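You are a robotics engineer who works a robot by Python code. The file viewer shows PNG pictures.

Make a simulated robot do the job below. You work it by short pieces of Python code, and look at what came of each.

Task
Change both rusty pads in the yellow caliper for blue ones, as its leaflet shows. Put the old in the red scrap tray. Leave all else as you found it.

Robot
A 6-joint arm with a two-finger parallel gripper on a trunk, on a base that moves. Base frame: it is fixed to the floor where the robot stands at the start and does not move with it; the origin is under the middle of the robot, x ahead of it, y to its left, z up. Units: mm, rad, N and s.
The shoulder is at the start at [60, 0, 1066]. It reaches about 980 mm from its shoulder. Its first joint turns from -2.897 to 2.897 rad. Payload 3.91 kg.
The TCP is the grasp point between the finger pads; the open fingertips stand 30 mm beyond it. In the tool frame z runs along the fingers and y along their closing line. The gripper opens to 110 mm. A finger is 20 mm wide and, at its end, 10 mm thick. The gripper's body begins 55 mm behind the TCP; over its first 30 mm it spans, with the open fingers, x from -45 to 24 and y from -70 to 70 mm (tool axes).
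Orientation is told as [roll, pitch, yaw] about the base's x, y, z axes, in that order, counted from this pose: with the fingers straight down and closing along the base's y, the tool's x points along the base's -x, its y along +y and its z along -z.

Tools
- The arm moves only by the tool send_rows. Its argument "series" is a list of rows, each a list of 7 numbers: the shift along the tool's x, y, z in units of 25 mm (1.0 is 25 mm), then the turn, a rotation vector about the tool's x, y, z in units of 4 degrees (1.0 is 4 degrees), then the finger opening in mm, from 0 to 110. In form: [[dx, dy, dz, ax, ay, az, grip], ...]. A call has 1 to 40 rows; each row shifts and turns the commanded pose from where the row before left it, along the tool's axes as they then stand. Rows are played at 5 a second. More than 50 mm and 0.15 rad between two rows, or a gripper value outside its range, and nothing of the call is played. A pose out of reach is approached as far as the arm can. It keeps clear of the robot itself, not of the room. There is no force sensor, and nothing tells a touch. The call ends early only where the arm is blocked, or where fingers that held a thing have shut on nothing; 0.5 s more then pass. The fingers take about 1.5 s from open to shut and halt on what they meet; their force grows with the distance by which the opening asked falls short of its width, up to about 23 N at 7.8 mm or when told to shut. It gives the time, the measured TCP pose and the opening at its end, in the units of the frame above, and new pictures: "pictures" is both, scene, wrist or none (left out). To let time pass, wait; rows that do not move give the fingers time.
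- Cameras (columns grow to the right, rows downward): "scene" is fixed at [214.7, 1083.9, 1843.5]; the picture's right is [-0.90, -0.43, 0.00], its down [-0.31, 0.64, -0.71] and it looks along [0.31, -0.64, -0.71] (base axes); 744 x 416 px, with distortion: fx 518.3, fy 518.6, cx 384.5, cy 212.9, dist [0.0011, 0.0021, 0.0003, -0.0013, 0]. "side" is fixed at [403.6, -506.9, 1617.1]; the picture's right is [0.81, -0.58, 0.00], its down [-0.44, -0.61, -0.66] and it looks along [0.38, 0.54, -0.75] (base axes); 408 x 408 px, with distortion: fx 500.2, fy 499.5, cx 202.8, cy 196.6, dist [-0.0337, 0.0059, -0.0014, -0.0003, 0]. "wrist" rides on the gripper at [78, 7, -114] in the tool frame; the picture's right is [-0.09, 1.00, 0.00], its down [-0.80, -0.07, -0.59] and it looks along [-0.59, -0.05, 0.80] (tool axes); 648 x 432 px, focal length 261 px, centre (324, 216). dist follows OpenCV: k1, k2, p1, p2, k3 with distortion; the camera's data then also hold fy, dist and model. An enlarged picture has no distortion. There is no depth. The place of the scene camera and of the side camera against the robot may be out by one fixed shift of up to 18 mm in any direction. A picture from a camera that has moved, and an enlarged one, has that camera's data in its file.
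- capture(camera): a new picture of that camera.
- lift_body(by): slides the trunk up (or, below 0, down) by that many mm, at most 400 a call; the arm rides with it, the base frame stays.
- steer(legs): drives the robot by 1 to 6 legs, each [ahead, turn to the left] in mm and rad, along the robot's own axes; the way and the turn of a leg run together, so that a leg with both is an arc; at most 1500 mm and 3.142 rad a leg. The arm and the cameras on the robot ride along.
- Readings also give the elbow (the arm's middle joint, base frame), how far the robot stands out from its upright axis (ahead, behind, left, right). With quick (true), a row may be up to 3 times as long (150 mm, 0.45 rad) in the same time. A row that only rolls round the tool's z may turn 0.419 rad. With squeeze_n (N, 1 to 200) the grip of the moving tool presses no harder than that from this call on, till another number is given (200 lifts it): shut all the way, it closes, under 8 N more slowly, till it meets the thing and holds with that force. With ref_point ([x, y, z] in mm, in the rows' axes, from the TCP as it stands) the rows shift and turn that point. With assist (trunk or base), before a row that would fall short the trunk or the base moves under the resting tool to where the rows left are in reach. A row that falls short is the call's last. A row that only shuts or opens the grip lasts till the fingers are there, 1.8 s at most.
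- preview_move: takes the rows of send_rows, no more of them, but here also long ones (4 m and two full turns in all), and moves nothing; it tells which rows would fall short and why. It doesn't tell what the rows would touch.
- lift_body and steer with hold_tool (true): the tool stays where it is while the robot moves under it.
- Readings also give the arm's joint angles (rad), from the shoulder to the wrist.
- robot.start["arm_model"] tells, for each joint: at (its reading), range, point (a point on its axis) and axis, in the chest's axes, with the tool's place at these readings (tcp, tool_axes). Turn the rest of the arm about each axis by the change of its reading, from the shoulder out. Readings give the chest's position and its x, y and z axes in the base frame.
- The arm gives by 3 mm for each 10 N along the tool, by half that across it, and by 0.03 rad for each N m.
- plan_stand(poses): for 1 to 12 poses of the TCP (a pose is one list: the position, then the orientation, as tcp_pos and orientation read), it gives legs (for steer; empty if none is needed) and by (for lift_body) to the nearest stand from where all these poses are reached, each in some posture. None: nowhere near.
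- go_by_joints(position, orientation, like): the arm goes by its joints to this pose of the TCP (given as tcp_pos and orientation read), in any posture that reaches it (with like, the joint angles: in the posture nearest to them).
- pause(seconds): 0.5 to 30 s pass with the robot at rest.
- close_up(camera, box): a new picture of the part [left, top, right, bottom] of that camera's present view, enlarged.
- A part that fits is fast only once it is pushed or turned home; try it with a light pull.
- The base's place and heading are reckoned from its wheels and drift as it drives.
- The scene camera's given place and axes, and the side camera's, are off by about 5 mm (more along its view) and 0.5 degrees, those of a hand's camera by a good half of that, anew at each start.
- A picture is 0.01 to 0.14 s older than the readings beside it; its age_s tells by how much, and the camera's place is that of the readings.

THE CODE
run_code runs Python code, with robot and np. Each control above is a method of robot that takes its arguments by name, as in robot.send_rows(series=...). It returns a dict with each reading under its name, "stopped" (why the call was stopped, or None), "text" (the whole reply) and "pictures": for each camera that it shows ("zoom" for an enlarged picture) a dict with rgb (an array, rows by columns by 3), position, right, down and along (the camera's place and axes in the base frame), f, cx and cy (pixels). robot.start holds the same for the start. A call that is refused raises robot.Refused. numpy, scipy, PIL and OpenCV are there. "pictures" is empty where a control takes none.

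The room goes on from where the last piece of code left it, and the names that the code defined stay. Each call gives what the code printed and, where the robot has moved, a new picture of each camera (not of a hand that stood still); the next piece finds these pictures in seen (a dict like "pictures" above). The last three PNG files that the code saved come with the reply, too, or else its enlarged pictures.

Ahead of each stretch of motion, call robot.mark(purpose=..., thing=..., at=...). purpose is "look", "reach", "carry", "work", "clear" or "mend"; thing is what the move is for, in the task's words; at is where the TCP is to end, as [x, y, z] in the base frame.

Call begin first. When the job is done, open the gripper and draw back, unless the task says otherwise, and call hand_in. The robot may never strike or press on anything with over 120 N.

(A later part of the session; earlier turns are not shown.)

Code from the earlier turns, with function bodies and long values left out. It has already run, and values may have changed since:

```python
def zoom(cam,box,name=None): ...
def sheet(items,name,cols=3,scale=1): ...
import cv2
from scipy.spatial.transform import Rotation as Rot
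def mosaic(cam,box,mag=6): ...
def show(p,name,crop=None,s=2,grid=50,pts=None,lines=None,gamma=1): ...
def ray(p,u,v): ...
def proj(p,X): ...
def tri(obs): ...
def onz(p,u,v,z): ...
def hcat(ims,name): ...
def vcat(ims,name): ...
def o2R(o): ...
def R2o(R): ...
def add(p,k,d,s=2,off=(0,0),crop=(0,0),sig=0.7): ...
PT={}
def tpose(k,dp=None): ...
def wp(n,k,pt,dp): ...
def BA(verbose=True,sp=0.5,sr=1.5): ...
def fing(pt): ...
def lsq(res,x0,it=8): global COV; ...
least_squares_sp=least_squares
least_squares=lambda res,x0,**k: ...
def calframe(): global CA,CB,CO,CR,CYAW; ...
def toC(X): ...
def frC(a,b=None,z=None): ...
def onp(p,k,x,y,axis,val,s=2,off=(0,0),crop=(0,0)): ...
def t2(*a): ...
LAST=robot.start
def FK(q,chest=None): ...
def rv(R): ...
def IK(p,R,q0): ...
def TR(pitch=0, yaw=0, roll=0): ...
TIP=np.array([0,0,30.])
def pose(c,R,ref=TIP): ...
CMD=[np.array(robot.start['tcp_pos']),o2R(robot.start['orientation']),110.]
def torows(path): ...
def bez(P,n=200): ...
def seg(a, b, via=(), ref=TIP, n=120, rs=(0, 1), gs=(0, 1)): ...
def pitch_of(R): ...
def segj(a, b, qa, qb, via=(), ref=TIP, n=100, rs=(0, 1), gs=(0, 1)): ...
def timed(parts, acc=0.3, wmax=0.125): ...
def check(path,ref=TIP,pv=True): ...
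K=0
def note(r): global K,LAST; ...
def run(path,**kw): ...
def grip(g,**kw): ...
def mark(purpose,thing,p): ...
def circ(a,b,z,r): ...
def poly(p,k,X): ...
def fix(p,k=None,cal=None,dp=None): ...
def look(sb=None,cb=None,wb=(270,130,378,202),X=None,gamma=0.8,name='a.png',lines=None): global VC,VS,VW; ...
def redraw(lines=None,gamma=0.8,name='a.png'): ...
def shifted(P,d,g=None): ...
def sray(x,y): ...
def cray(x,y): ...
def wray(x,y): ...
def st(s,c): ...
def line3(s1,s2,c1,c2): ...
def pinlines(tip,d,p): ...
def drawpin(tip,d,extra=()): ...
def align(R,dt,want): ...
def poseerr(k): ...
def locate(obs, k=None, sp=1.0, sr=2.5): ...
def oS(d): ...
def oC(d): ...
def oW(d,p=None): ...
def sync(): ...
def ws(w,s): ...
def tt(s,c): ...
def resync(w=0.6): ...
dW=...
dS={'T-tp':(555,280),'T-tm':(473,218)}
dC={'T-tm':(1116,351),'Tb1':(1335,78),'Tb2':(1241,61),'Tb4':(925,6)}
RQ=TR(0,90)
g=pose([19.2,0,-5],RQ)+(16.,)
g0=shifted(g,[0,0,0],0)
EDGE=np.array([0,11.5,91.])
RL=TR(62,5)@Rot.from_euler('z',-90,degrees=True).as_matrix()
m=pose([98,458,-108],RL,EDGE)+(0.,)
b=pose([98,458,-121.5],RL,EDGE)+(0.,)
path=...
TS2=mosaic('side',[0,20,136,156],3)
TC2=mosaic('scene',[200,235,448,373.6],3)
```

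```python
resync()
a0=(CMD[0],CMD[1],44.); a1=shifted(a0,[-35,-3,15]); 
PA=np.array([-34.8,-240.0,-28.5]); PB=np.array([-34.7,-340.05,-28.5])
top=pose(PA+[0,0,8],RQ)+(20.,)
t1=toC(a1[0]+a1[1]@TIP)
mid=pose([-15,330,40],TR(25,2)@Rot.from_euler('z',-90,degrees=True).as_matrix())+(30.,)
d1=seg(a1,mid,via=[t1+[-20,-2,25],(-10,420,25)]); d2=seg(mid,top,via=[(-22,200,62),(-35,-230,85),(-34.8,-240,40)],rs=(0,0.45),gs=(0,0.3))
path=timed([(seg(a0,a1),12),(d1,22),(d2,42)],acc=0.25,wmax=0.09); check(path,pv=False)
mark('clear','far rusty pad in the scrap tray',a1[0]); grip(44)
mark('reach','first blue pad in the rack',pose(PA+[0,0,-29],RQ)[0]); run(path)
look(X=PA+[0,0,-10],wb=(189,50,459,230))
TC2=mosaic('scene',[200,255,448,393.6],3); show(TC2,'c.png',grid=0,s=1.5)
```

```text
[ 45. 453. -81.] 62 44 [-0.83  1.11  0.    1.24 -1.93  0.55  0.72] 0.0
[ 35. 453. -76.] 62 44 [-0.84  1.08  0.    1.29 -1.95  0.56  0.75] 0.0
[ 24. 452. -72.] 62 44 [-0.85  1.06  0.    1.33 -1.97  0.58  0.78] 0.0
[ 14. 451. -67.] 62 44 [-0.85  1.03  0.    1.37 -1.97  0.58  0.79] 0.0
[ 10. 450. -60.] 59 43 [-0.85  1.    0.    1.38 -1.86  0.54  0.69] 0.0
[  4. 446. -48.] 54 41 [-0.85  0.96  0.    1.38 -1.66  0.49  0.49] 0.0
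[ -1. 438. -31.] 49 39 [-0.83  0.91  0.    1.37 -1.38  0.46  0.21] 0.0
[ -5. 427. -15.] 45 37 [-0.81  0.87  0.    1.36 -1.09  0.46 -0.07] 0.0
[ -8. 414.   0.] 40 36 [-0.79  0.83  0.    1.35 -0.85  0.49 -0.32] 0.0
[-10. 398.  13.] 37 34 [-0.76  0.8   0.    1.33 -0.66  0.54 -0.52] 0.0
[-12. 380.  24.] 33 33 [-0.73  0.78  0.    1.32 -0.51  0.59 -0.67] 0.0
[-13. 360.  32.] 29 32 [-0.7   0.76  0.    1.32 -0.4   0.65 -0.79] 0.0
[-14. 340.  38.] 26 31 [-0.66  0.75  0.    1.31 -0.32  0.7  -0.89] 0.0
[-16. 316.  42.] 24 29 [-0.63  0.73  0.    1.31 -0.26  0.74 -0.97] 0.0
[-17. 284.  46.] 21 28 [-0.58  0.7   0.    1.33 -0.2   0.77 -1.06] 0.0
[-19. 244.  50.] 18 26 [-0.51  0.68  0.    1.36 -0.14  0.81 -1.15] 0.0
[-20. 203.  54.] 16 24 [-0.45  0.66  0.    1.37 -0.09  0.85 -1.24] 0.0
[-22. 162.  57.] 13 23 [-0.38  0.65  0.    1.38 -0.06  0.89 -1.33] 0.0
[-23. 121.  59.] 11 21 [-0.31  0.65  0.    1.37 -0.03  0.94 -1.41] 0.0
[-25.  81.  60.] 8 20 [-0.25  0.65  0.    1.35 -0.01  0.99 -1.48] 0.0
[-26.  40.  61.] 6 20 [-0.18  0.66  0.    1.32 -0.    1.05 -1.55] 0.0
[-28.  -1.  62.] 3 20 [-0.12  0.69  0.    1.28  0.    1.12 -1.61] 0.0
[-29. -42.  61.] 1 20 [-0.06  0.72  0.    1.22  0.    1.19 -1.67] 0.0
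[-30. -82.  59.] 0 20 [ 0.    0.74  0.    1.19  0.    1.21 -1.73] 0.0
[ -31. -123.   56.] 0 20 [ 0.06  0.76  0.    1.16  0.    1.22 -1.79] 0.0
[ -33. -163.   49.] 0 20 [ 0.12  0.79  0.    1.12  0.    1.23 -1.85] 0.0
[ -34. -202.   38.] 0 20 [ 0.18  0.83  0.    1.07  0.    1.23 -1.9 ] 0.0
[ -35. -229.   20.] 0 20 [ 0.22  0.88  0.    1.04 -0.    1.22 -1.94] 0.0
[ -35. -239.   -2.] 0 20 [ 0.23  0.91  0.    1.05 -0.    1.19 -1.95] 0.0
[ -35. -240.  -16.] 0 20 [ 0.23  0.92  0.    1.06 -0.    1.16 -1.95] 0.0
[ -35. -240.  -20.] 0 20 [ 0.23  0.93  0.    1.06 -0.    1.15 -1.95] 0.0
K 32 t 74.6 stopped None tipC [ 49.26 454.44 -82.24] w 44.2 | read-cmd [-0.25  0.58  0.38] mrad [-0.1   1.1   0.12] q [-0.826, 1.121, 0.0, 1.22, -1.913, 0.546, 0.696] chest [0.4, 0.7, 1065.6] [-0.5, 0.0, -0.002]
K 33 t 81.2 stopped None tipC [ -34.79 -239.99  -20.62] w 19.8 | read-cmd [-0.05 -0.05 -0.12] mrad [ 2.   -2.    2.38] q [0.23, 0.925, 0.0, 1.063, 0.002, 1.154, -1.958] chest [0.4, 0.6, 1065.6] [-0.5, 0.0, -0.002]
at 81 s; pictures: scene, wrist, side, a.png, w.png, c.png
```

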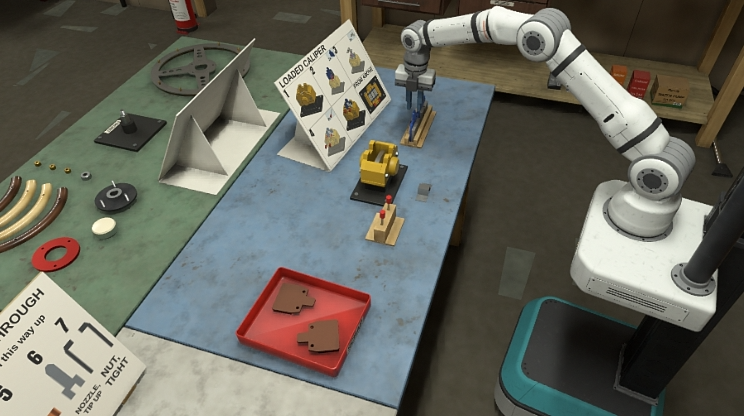

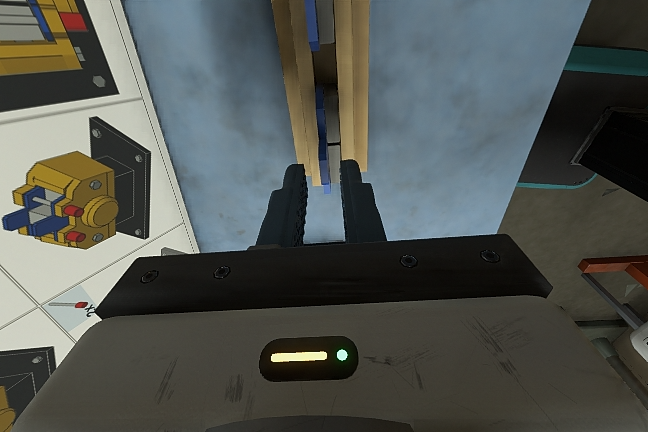

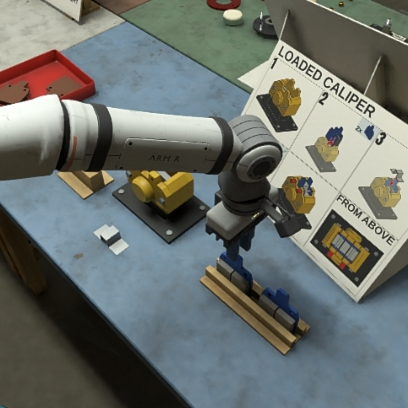

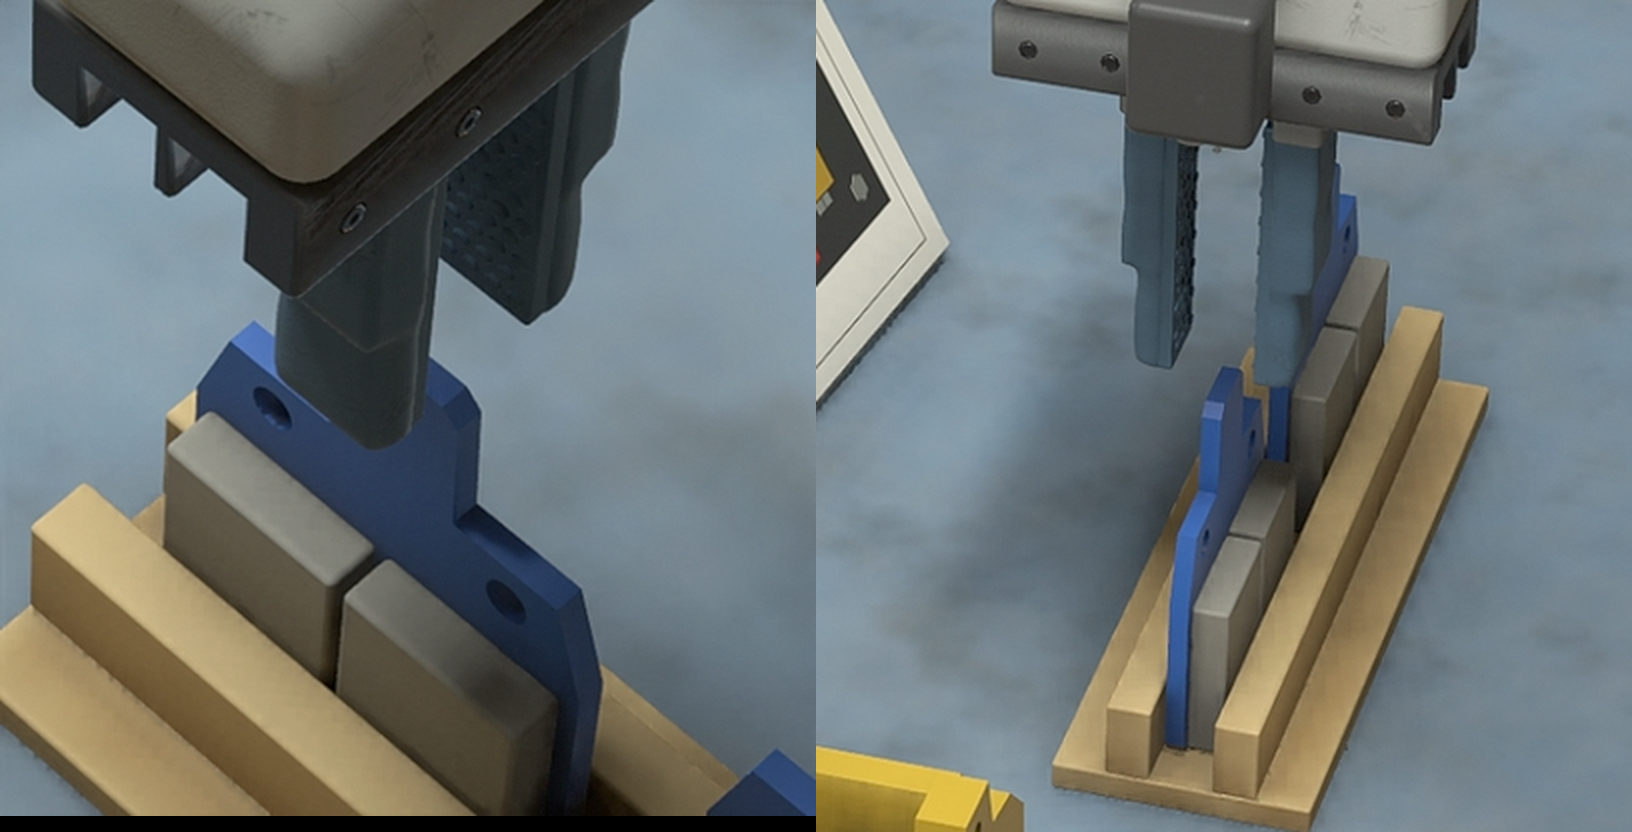

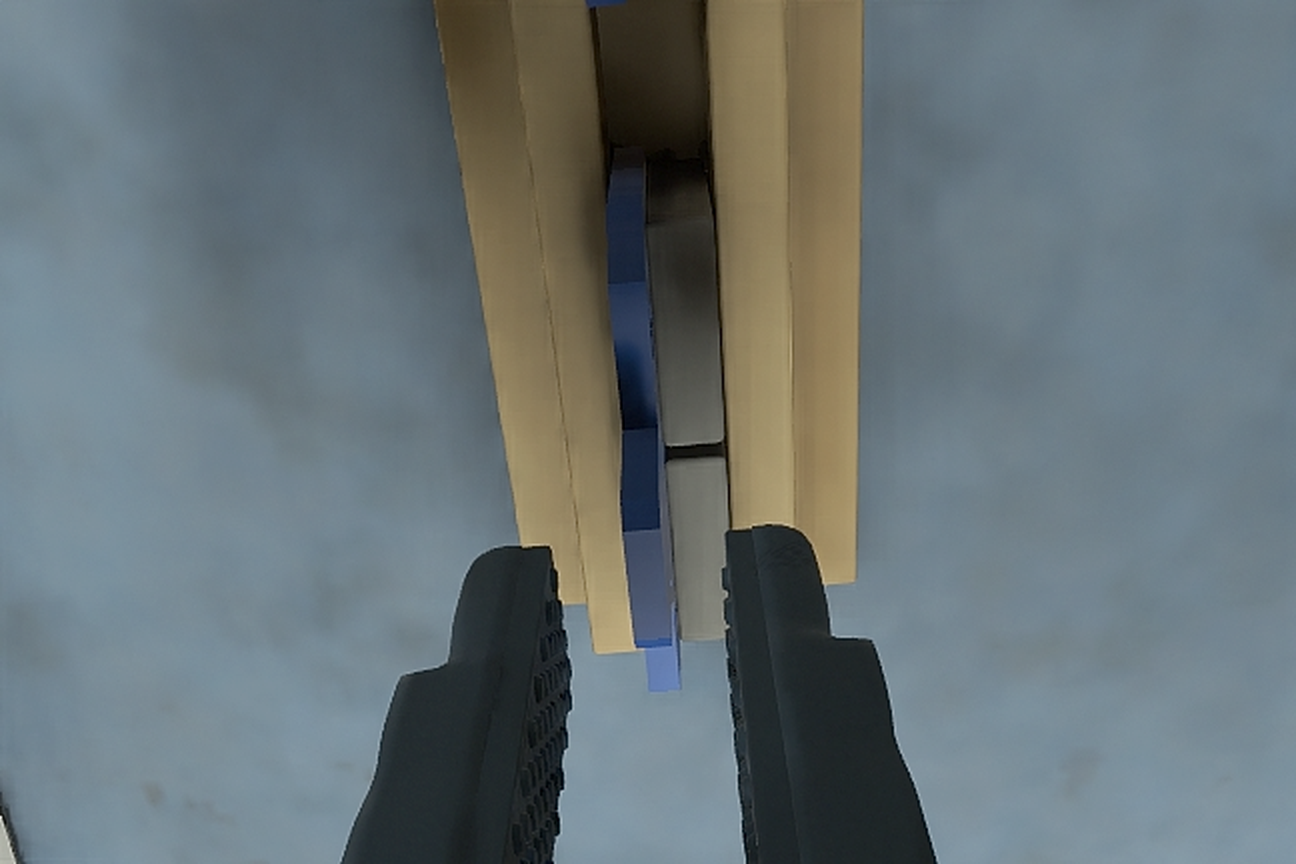

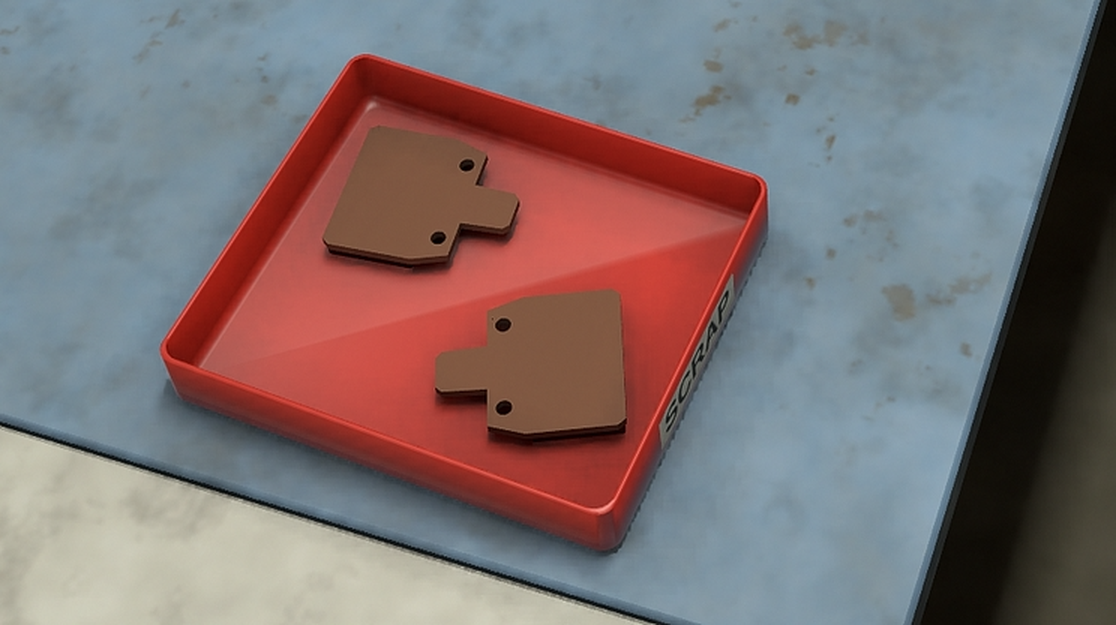

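```python
locate(oS({'T-tp':(527,326)})+oC({'T-tm':(1172,368),'Tb1':(1396,108),'Tb2':(1312,95),'Tb3':(1110,62),'Tb4':(1027,49)})+oW({'Rnl':(856,582),(-32.3,-208,-52.5):(649,692),(-37.3,-208,-52.5):(680,690),(-32.2,-272,-52.5):(608,283),(-37.2,-272,-52.5):(646,281)})); sync()
m=pose(PA+[0,0,-4],RQ)+(18.,); g=pose(PA+[0,0,-29],RQ)+(16.,); g0=shifted(g,[0,0,0],0); up=shifted(g0,[0,0,32])
run(timed([(seg(CMD,m),10),(seg(m,g),10)],acc=0.2)+[g0])
look(X=PA+[0,0,-30],wb=(189,50,459,230),name='b.png'); show(VW,'c.png',grid=0,gamma=.8)
if 2<LAST['width']<6.5:
    top=pose([19.0,0,67],RQ)+(0.,)
    path=timed([(seg(CMD,up),12),(seg(up,top,via=[(-34.8,-240,90),(0,-120,100),(19,0,105)]),28)],acc=0.15); print([toC(p+R@TIP).round(0).tolist() for p,R,_ in path])
    mark('carry','first blue pad into the far slot of the caliper',pose([19.25,0,-5],RQ)[0]); run(path)
look(X=(19,0,25),wb=(216,40,432,184))
```

```text
res [-1.6  0.6  1.   0.2  0.2  0.1 -0.1 -0.3  0.8  0.3  1.   0.1 -0.9 -1.3  1.2 -0.2  0.9 -0.4  1.   0.9  0.5  0.1] 
tip [ -34.36 -240.67  -19.76] true-cmd (array([ 0.44, -0.67,  0.74]), array([-1.47,  1.48,  2.31])) true-read [ 0.54 -0.57  0.87]
K 34 t 83.4 stopped None tipC [ -35.14 -239.62  -58.22] w 5.0 | read-cmd [-0.31  0.29 -0.72] mrad [3.   1.   2.39] q [0.229, 0.969, 0.0, 1.086, 0.002, 1.089, -1.955] chest [0.6, 0.5, 1065.5] [-0.5, 0.0, -0.002]
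[[-35.0, -240.0, -55.0], [-35.0, -240.0, -47.0], [-35.0, -240.0, -35.0], [-35.0, -240.0, -24.0], [-34.0, -239.0, -9.0], [-33.0, -234.0, 11.0], [-30.0, -223.0, 34.0], [-26.0, -206.0, 54.0], [-20.0, -184.0, 68.0], [-14.0, -160.0, 79.0], [-8.0, -135.0, 86.0], [-3.0, -109.0, 90.0], [3.0, -83.0, 93.0], [8.0, -57.0, 93.0], [13.0, -33.0, 90.0], [16.0, -15.0, 85.0], [18.0, -4.0, 77.0], [19.0, -0.0, 70.0], [19.0, 0.0, 67.0]]
K 35 t 87.5 stopped None tipC [18.97 -1.06 65.98] w 5.0 | read-cmd [-0.06 -1.15 -1.02] mrad [ 3.   -1.    2.38] q [-0.124, 0.869, 0.0, 0.929, 0.002, 1.344, -1.602] chest [0.7, 0.6, 1065.6] [-0.5, 0.0, -0.002]
at 88 s; pictures: scene, wrist, side, c.png, a.png, w.png
```

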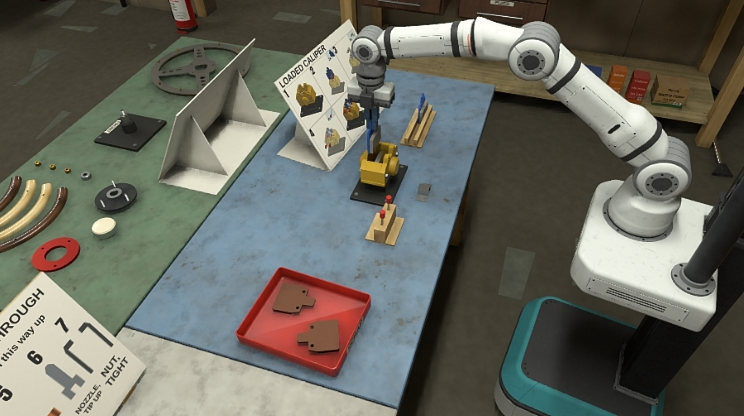

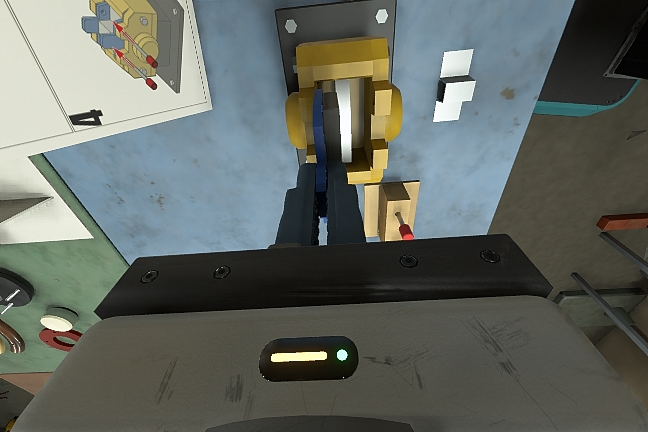

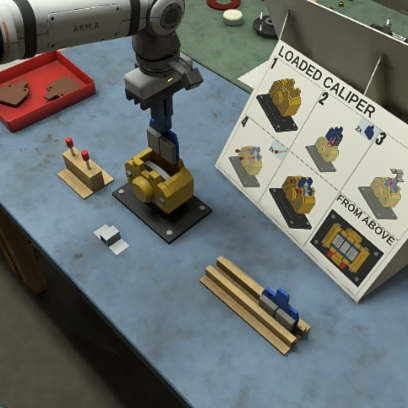

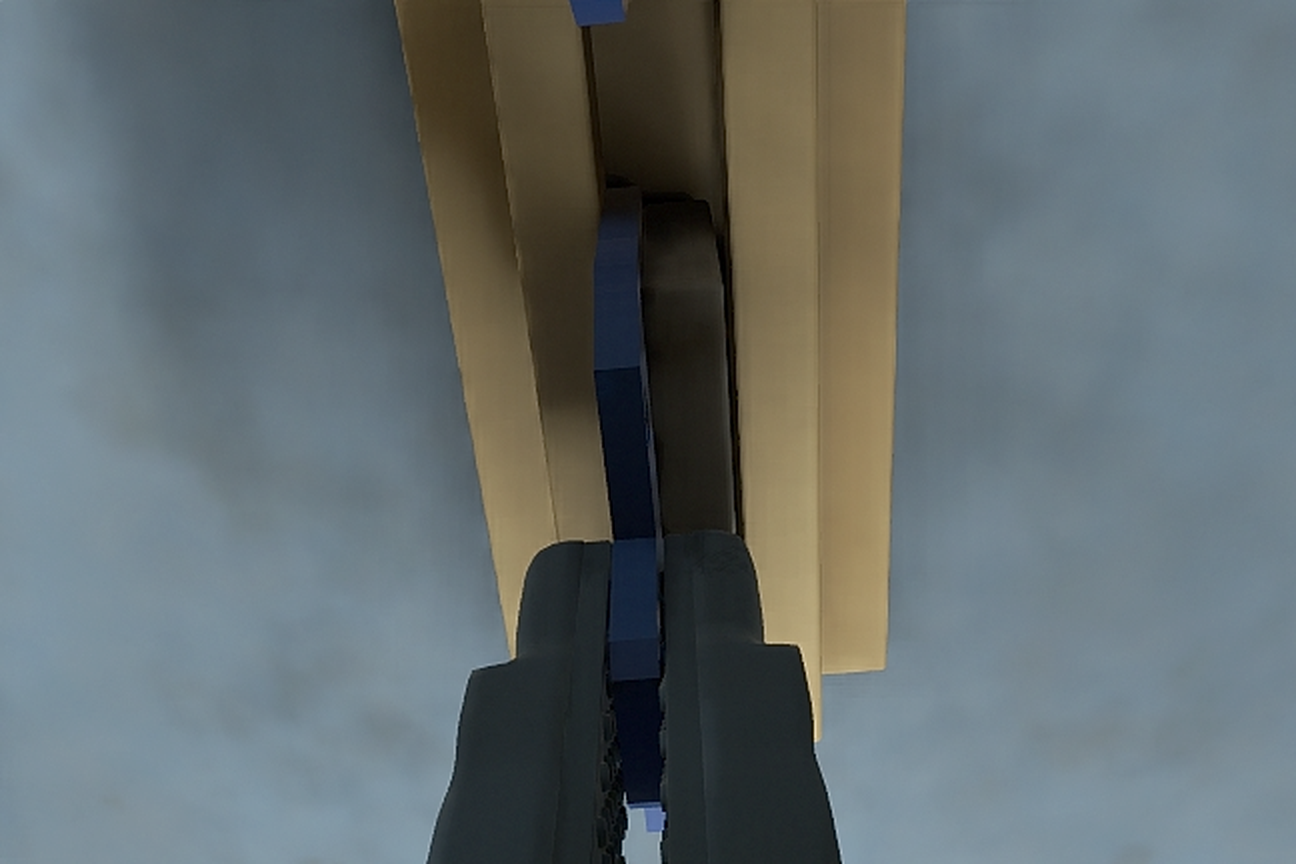

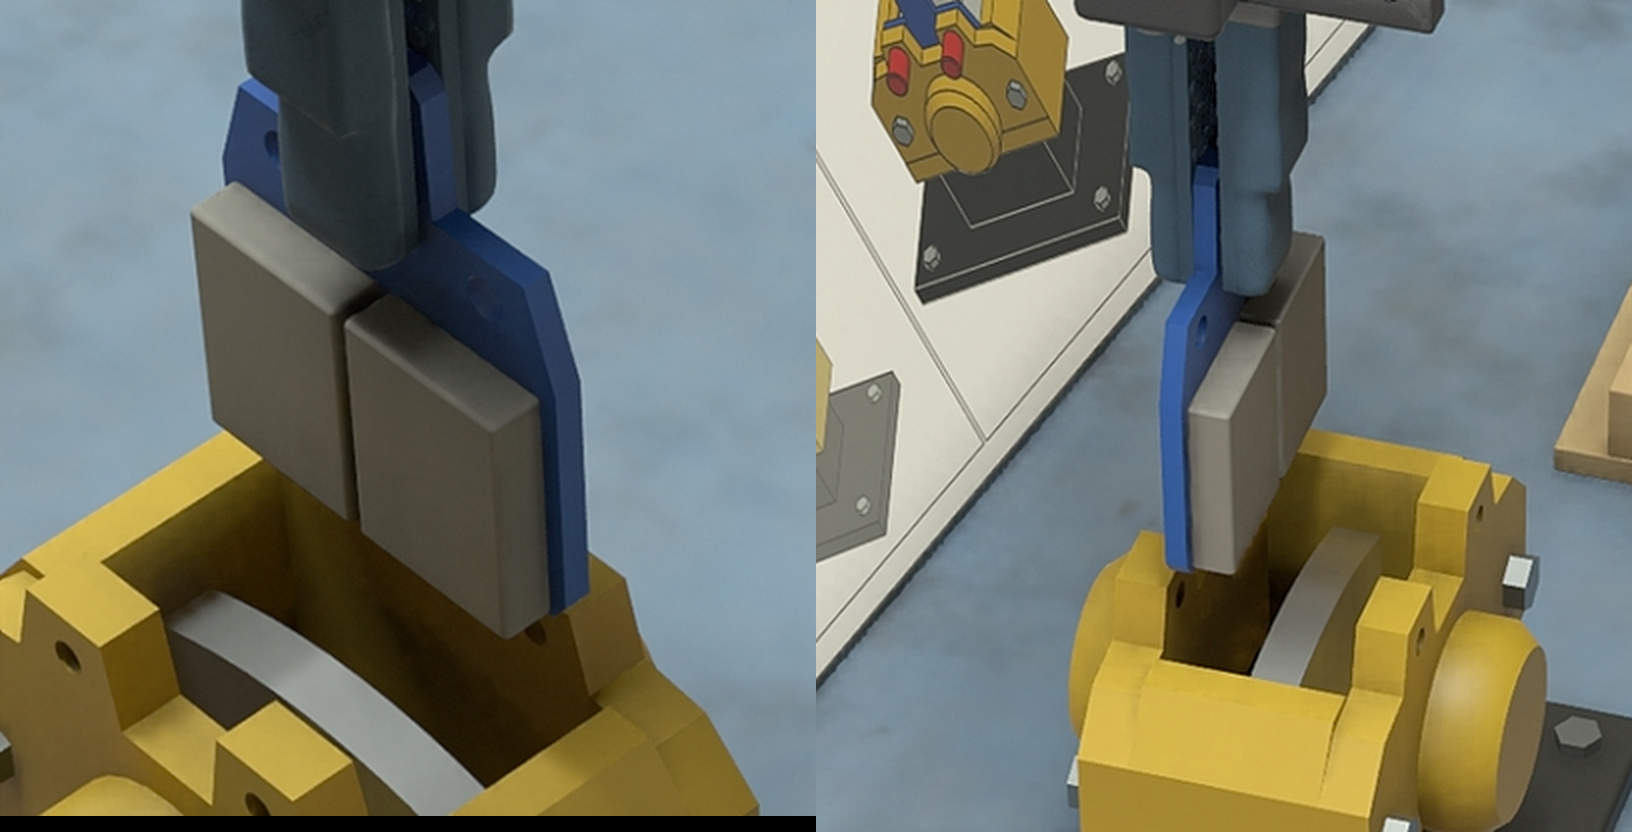

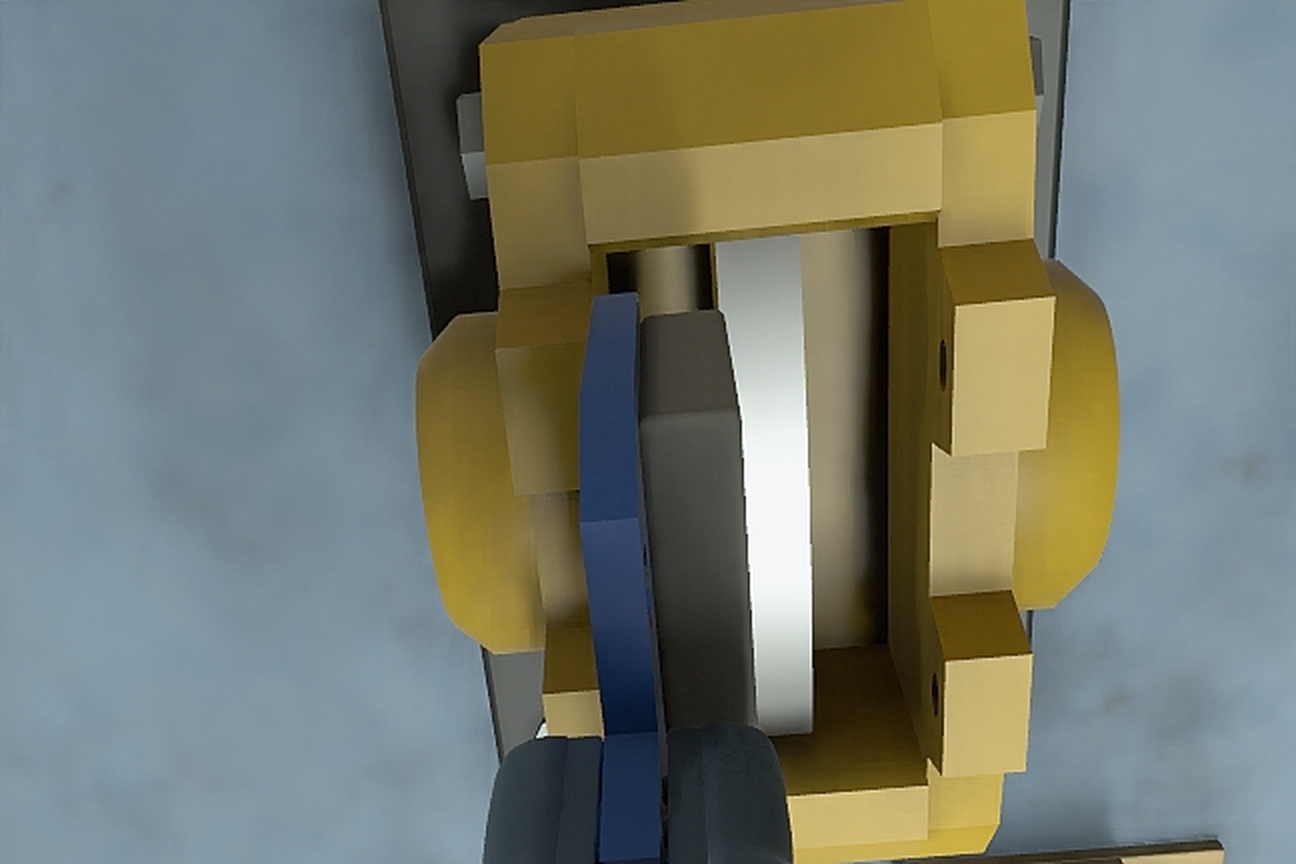

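```python
locate(oW({'NRnr':(1056,296),'NRfr':(955,304),'NRfl':(951,455),'NRnl':(1046,448),'NLnr':(1032,654),'NLfr':(945,659),'NLfl':(943,776),'NLnl':(1025,771),'FRfr':(496,350),'FLfr':(542,694),'FLfl':(552,736)}|{}))
def fitobj(obs,t0,R0_=np.eye(3)):
    def res(x):
        R=cv2.Rodrigues(x[3:]*1e-3)[0]@R0_
        return np.concatenate([(proj(fix(p,K),frC(x[:3]+R@np.array(n,float)))-[u,v])/0.8 for p,n,u,v in obs])
    s=least_squares_sp(res,np.r_[t0,0,0,0.],loss='soft_l1',f_scale=1.5); print('obj res',s.fun.round(1),'\nobj',s.x); return s.x[:3],cv2.Rodrigues(s.x[3:]*1e-3)[0]
locate(oW({'NRnr':(1056,296),'NRfr':(955,304),'NRfl':(951,455),'NRnl':(1046,448),'NLnr':(1032,654),'NLfr':(945,659),'NLfl':(943,776),'NLnl':(1025,771),'FRfr':(496,350),'FLfr':(542,694)}))
ob=oS({(-2.5,-32,0):(526,286),(2.5,-32,0):(549,271),(-2.5,32,0):(239,88),(2.5,-38,-63):(588,596),(-2.5,-12,0):(434,221),(2.5,-12,0):(457,208)})+oC({(2.5,32,0):(1166,318),(-2.5,32,0):(1188,321),(2.5,38,-63):(1165,563),(-2.5,38,-63):(1186,566)})+oW({(2.5,-32,0):(580,522),(-2.5,-32,0):(639,518),(2.5,-12,0):(605,736),(-2.5,-12,0):(657,732),(2.5,-38,-63):(594,296),(-2.5,-38,-63):(638,293)})
to,Ro=fitobj(ob,[19,0,72])
OUT=np.array([(-35,-66),(-38,-63),(-38,-18),(-32,0),(-12,0),(-12,20),(-8,24),(8,24),(12,20),(12,0),(32,0),(38,-18),(38,-63),(35,-66),(-35,-66)],float)
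def padlines(to,Ro,sg=-1):
    L=[np.c_[np.full(len(OUT),a),OUT] for a in(-2.5,2.5)]+[np.array([(12.5*sg,-35,-22),(12.5*sg,35,-22),(12.5*sg,35,-66),(12.5*sg,-35,-66),(12.5*sg,-35,-22)])]
    return [frC(to+l@Ro.T) for l in L]
redraw(padlines(to,Ro))
for nm,x,y,z in[('disc',716,244,-36),('disc',800,237,-36),('disc',812,733,-36),('floor',890,228,-67),('floor',888,644,-67),('floor',607,253,-67),('floor',710,245,-67),('wall',927,785,-15),('wall',939,211,-15)]: print(nm,onp(VW,K,x,y,2,z))
```

```text
res [-0.5  0.2  0.2  0.3  0.   0.2 -0.3  0.2  0.1 -0.1  0.3  0.1 -0.4  0.3 -0.1 -0.4 -0.9 -2.   0.1 -1.1  3.  43.4] 
tip [18.19 -0.39 66.84] true-cmd (array([-0.81, -0.39, -0.16]), array([ 4.11, -0.62,  2.99])) true-read [-0.76  0.64  0.87]
res [-0.6  0.3  0.1  0.5  0.1  0.3 -0.2  0.3  0.4 -0.1  0.6  0.3  0.   0.5  0.3 -0.3 -0.9 -1.3  0.4 -0.5] 
tip [18.29 -0.45 66.8 ] true-cmd (array([-0.71, -0.45, -0.2 ]), array([3.54, 0.25, 1.33])) true-read [-0.64  0.59  0.83]
obj res [-0.4  0.8  0.9  0.2  0.8 -3.7  0.8 -0.8  0.2  0.4  1.5 -1.2  0.1  0.4  0.   1.   0.2  0.4  0.4  1.1  0.3  0.2 -0.4 -0.7  0.3  0.6  1.2  0.3  0.5
  0.3 -0.2 -0.5] 
obj [18.18 -1.31 73.93  8.24 -1.38  4.47]
disc [  5.63 -35.11 -36.  ]
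disc [ -6.17 -34.98 -36.  ]
disc [ -6.    40.64 -36.  ]
floor [-22.47 -29.73 -67.  ]
floor [-22.47  38.96 -67.  ]
floor [ 22.32 -30.05 -67.  ]
floor [  5.94 -29.78 -67.  ]
wall [-22.45  41.04 -15.  ]
wall [-22.4 -40.  -15. ]
at 88 s; pictures: a.png, w.png
```

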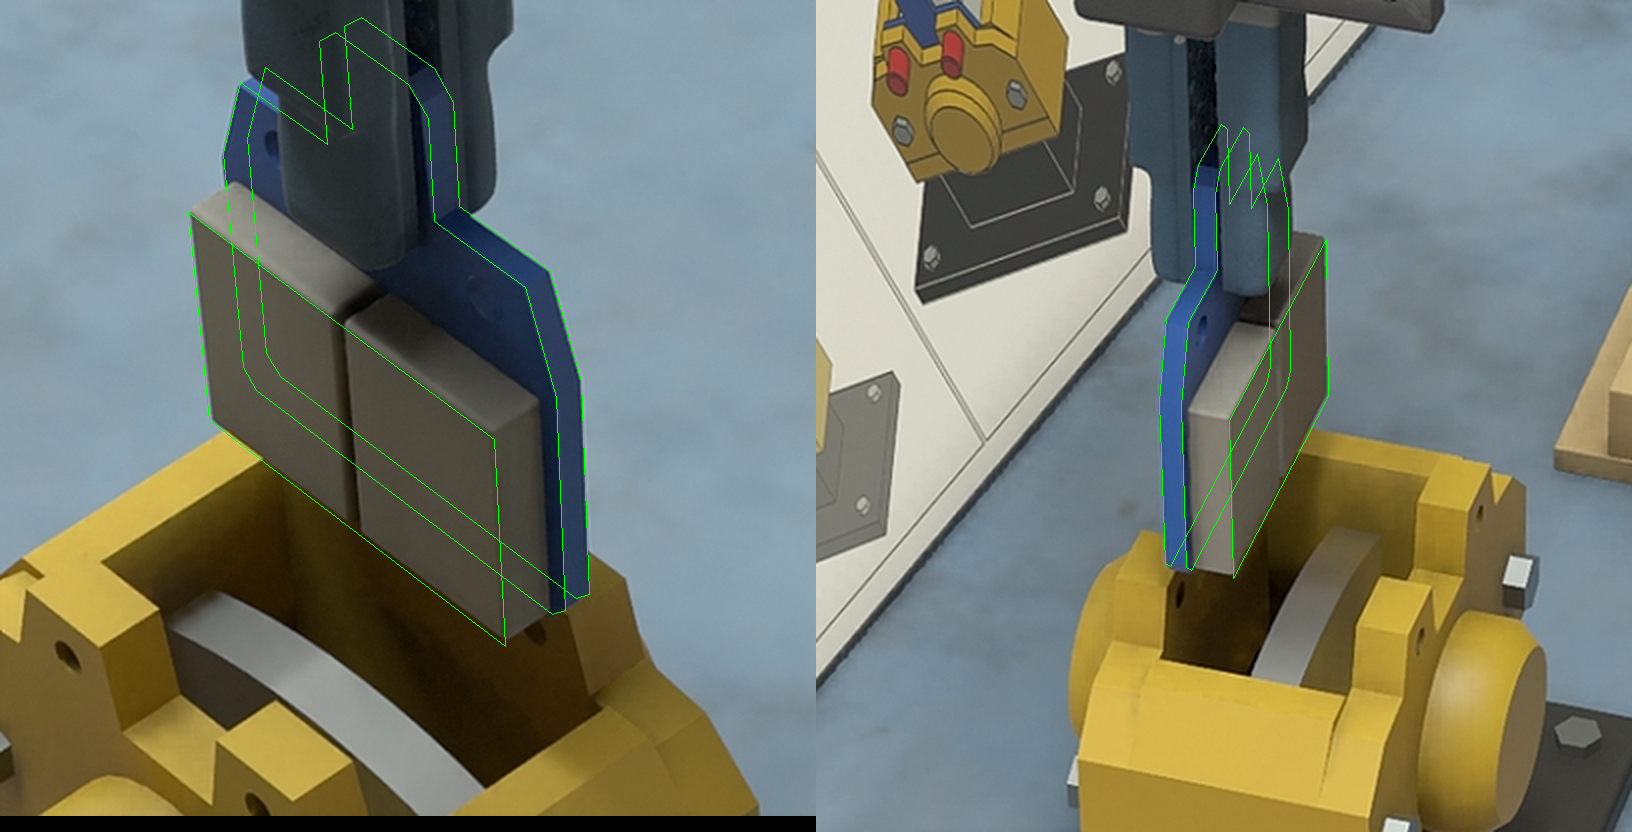

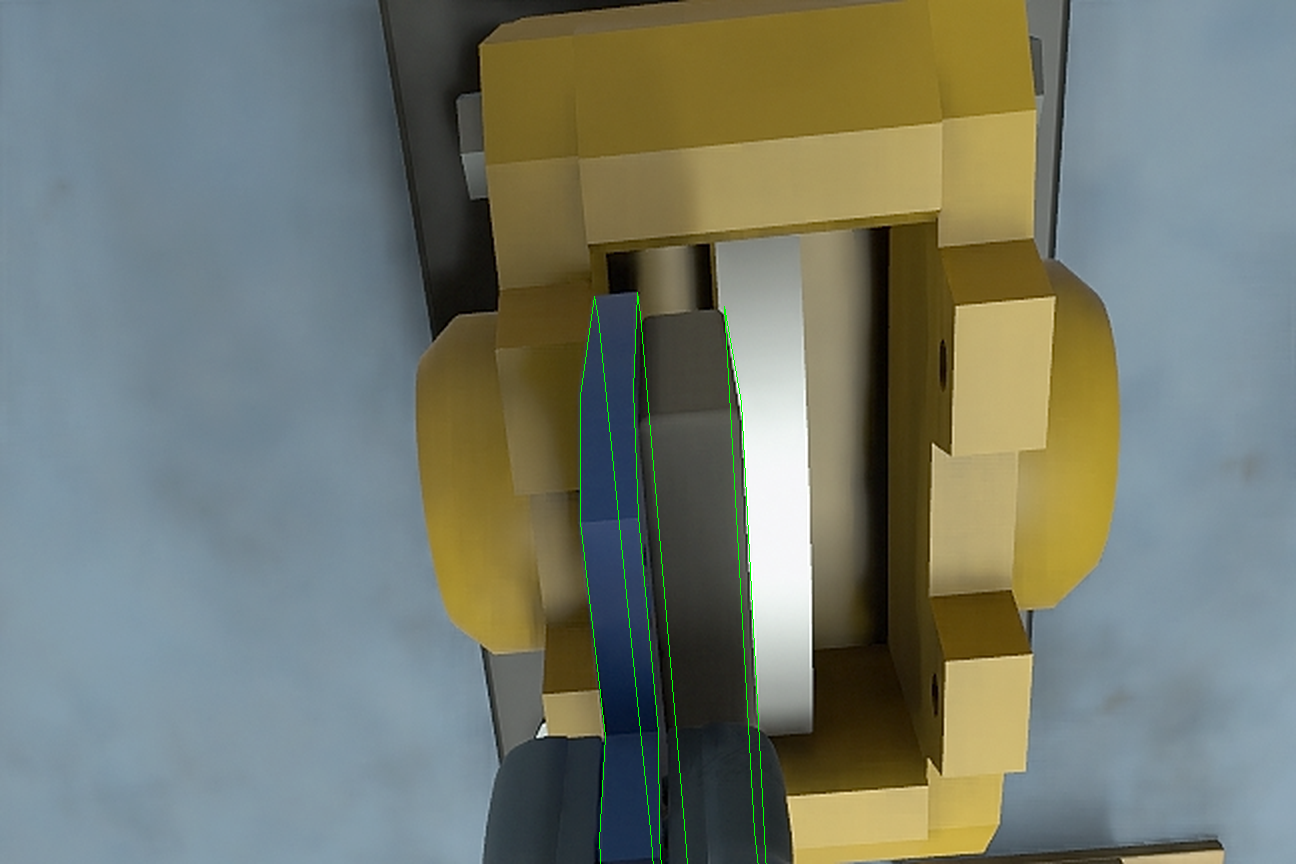

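```python
sync()
def hold(to,Ro):
    global HP,HR
    t,R=tpose(K); HP=(frC(to)-t)@R; HR=R.T@CR@Ro
def objpose(c,Ro=np.eye(3),g=0.):
    R=CR@Ro@HR.T; return (frC(c)-R@HP,R,g)
def objnow():
    t,R=tpose(K); to=toC(t+R@HP); Ro=CR.T@R@HR; print('object',to,1e3*rv(Ro)); return to,Ro
hold(to,cv2.Rodrigues(np.array([7,-1,3.5])*1e-3)[0])
m=objpose([18.9,0,68]); b=objpose([19.25,0,45])
run(timed([(seg(CMD,m),5),(seg(m,b),7)],acc=0.12))
look(X=(19,0,10),wb=(216,40,432,184))
```

```text
K 36 t 89.2 stopped None tipC [19.4   2.48 38.68] w 5.0 | read-cmd [0.04 1.8  0.8 ] mrad [-4.54 -0.23 -3.44] q [-0.131, 0.89, 0.0, 0.967, -0.01, 1.285, -1.585] chest [0.4, 0.4, 1065.6] [-0.5, 0.0, -0.002]
at 89 s; pictures: scene, wrist, side, a.png, w.png
```

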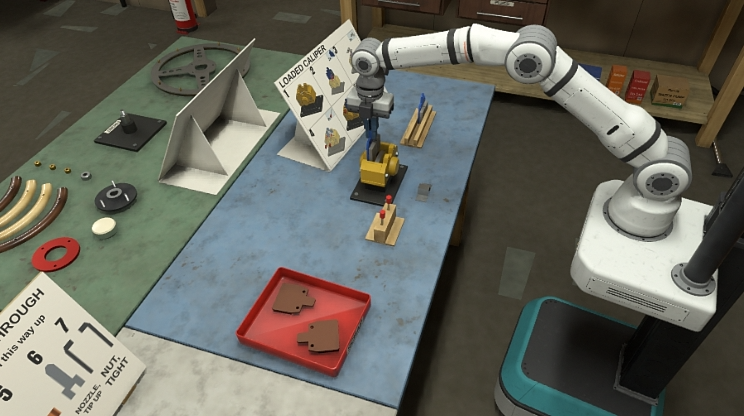

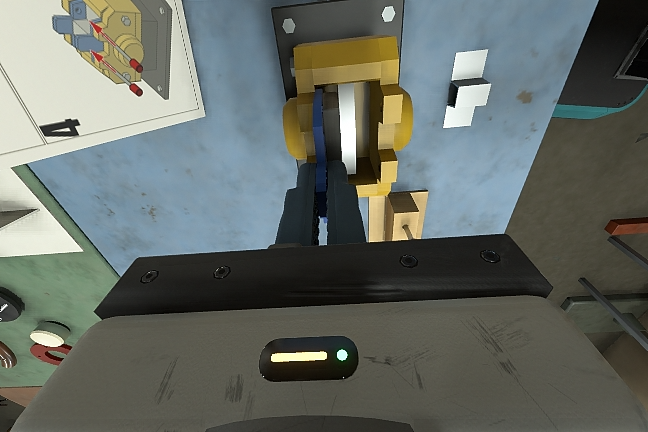

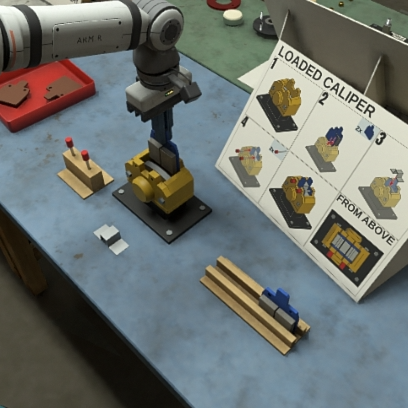

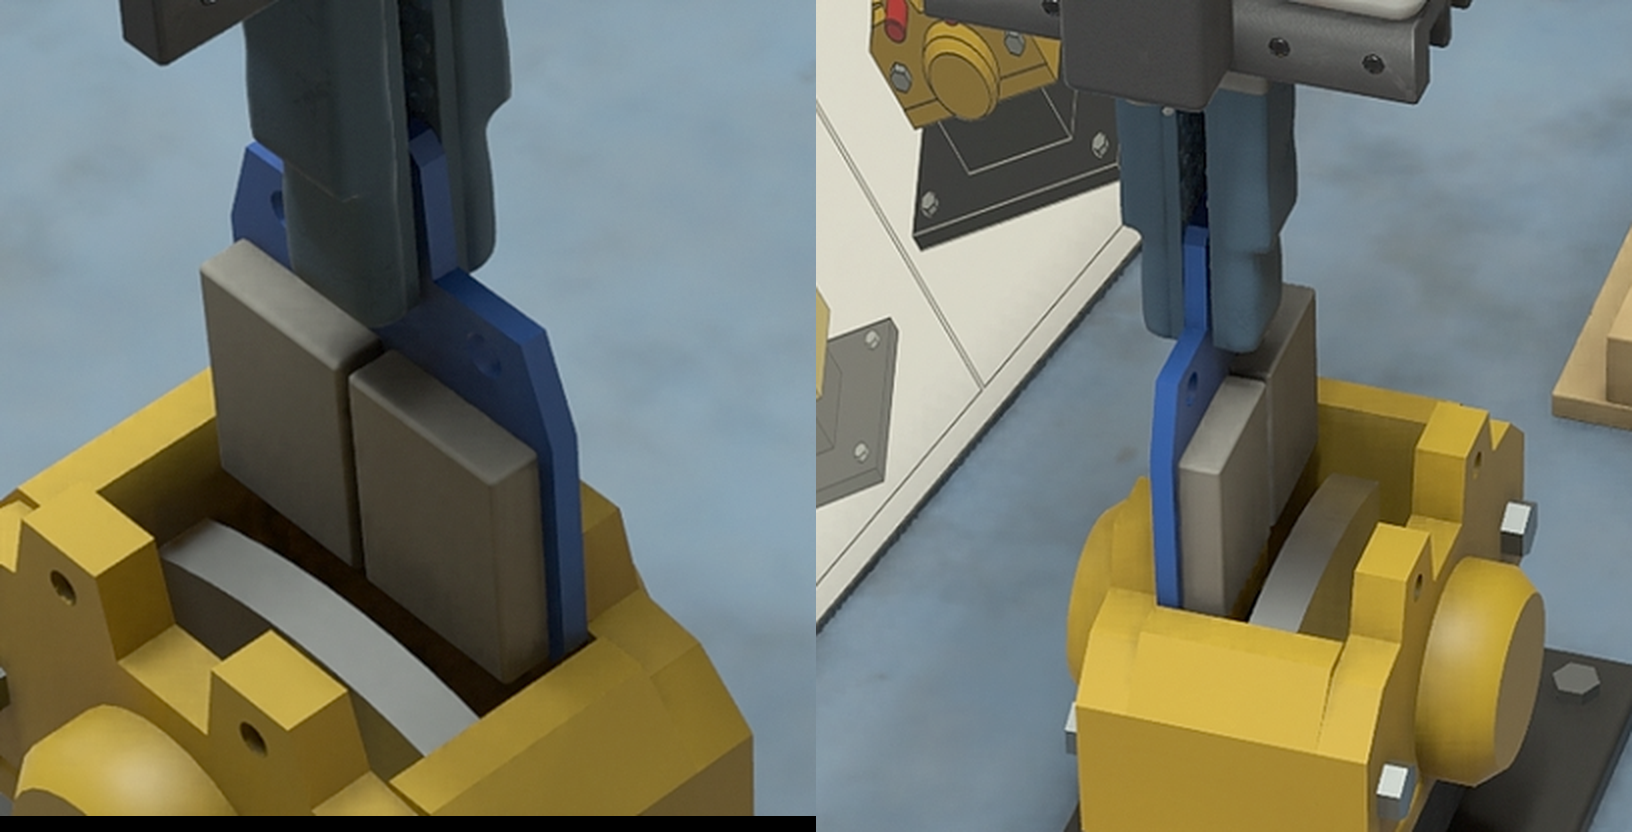

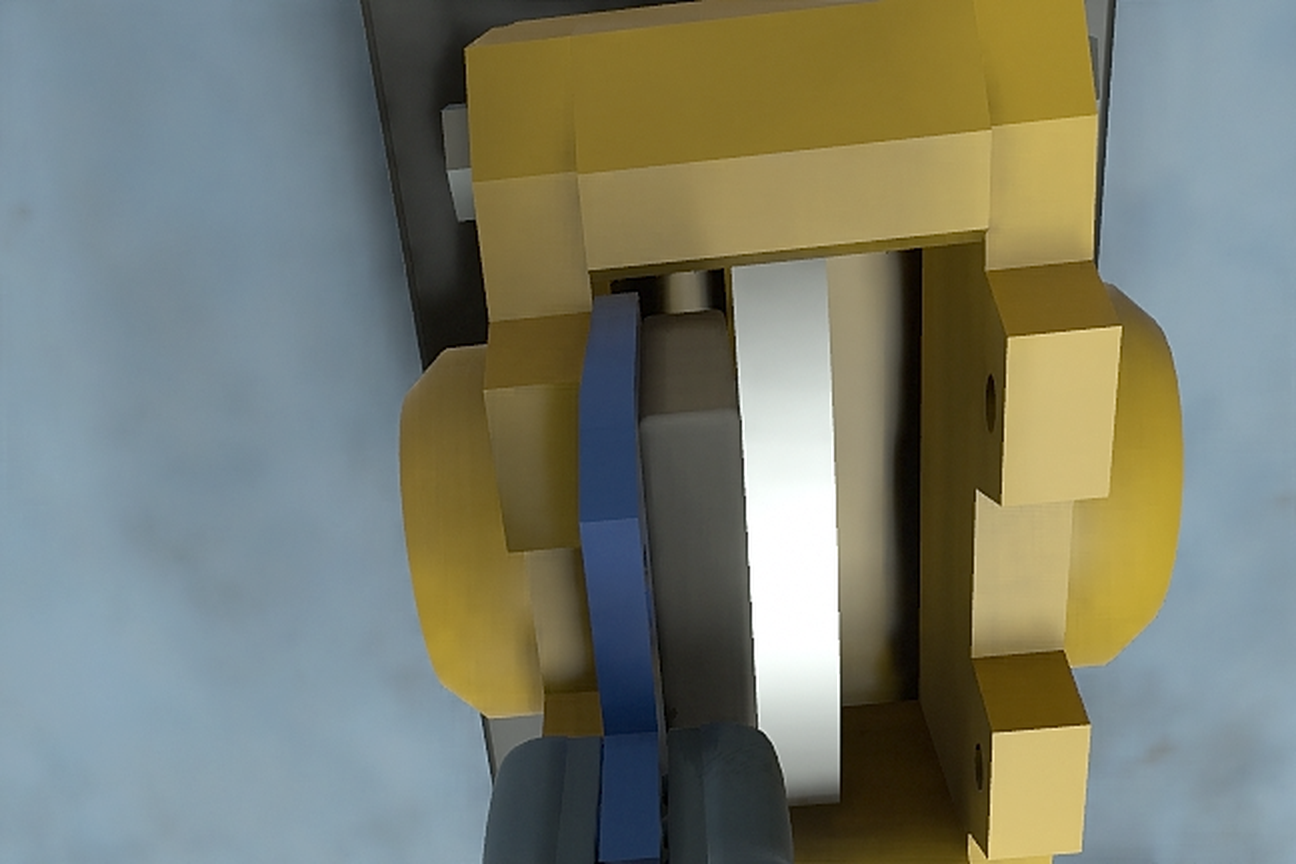

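```python
locate(oW({'NRnr':(1122,326),'NRfr':(1007,336),'NRfl':(1001,506),'NRnl':(1109,497),'NLnr':(1091,724),'NLfr':(993,730),'NLfl':(988,857),'NLnl':(1082,852),'FRfr':(484,390),'FRfl':(509,552)})+oC({'Tb1':(1374,63),'Tb2':(1280,46)}))
to,Ro=objnow(); sync()
if abs(to[0]-19.25)<1.2 and abs(to[1])<2:
    m=objpose([19.3,0.2*to[1],42.5]); b=objpose([19.25,0.1*to[1],-1.3])
    run(timed([(seg(CMD,m),3),(seg(m,b),7)],acc=0.1))
look(X=(19,0,0),wb=(189,40,459,220))
```

```text
res [-0.3  0.3  0.3  0.5  0.2 -0.2 -0.3 -0.  -0.1 -0.   0.3  0.4  0.6  0.9 -0.5 -0.6  0.  -0.5 -0.7 -0.4 -0.2  0.1 -0.8 -0.1] 
tip [19.84  1.85 39.07] true-cmd (array([0.48, 1.04, 1.2 ]), array([-3.83, -2.45, -4.3 ])) true-read [ 0.37 -0.64  0.4 ]
object [19.71  1.07 46.2 ] [-3.83 -2.45 -4.3 ]
K 37 t 91.5 stopped None tipC [19.27  0.54 -5.22] w 5.0 | read-cmd [-0.1  -0.51  3.2 ] mrad [ 4.46 -0.25  5.56] q [-0.127, 0.923, 0.0, 1.026, 0.0, 1.192, -1.6] chest [0.5, 0.6, 1065.6] [-0.5, 0.0, -0.002]
at 92 s; pictures: scene, wrist, side, a.png, w.png
```

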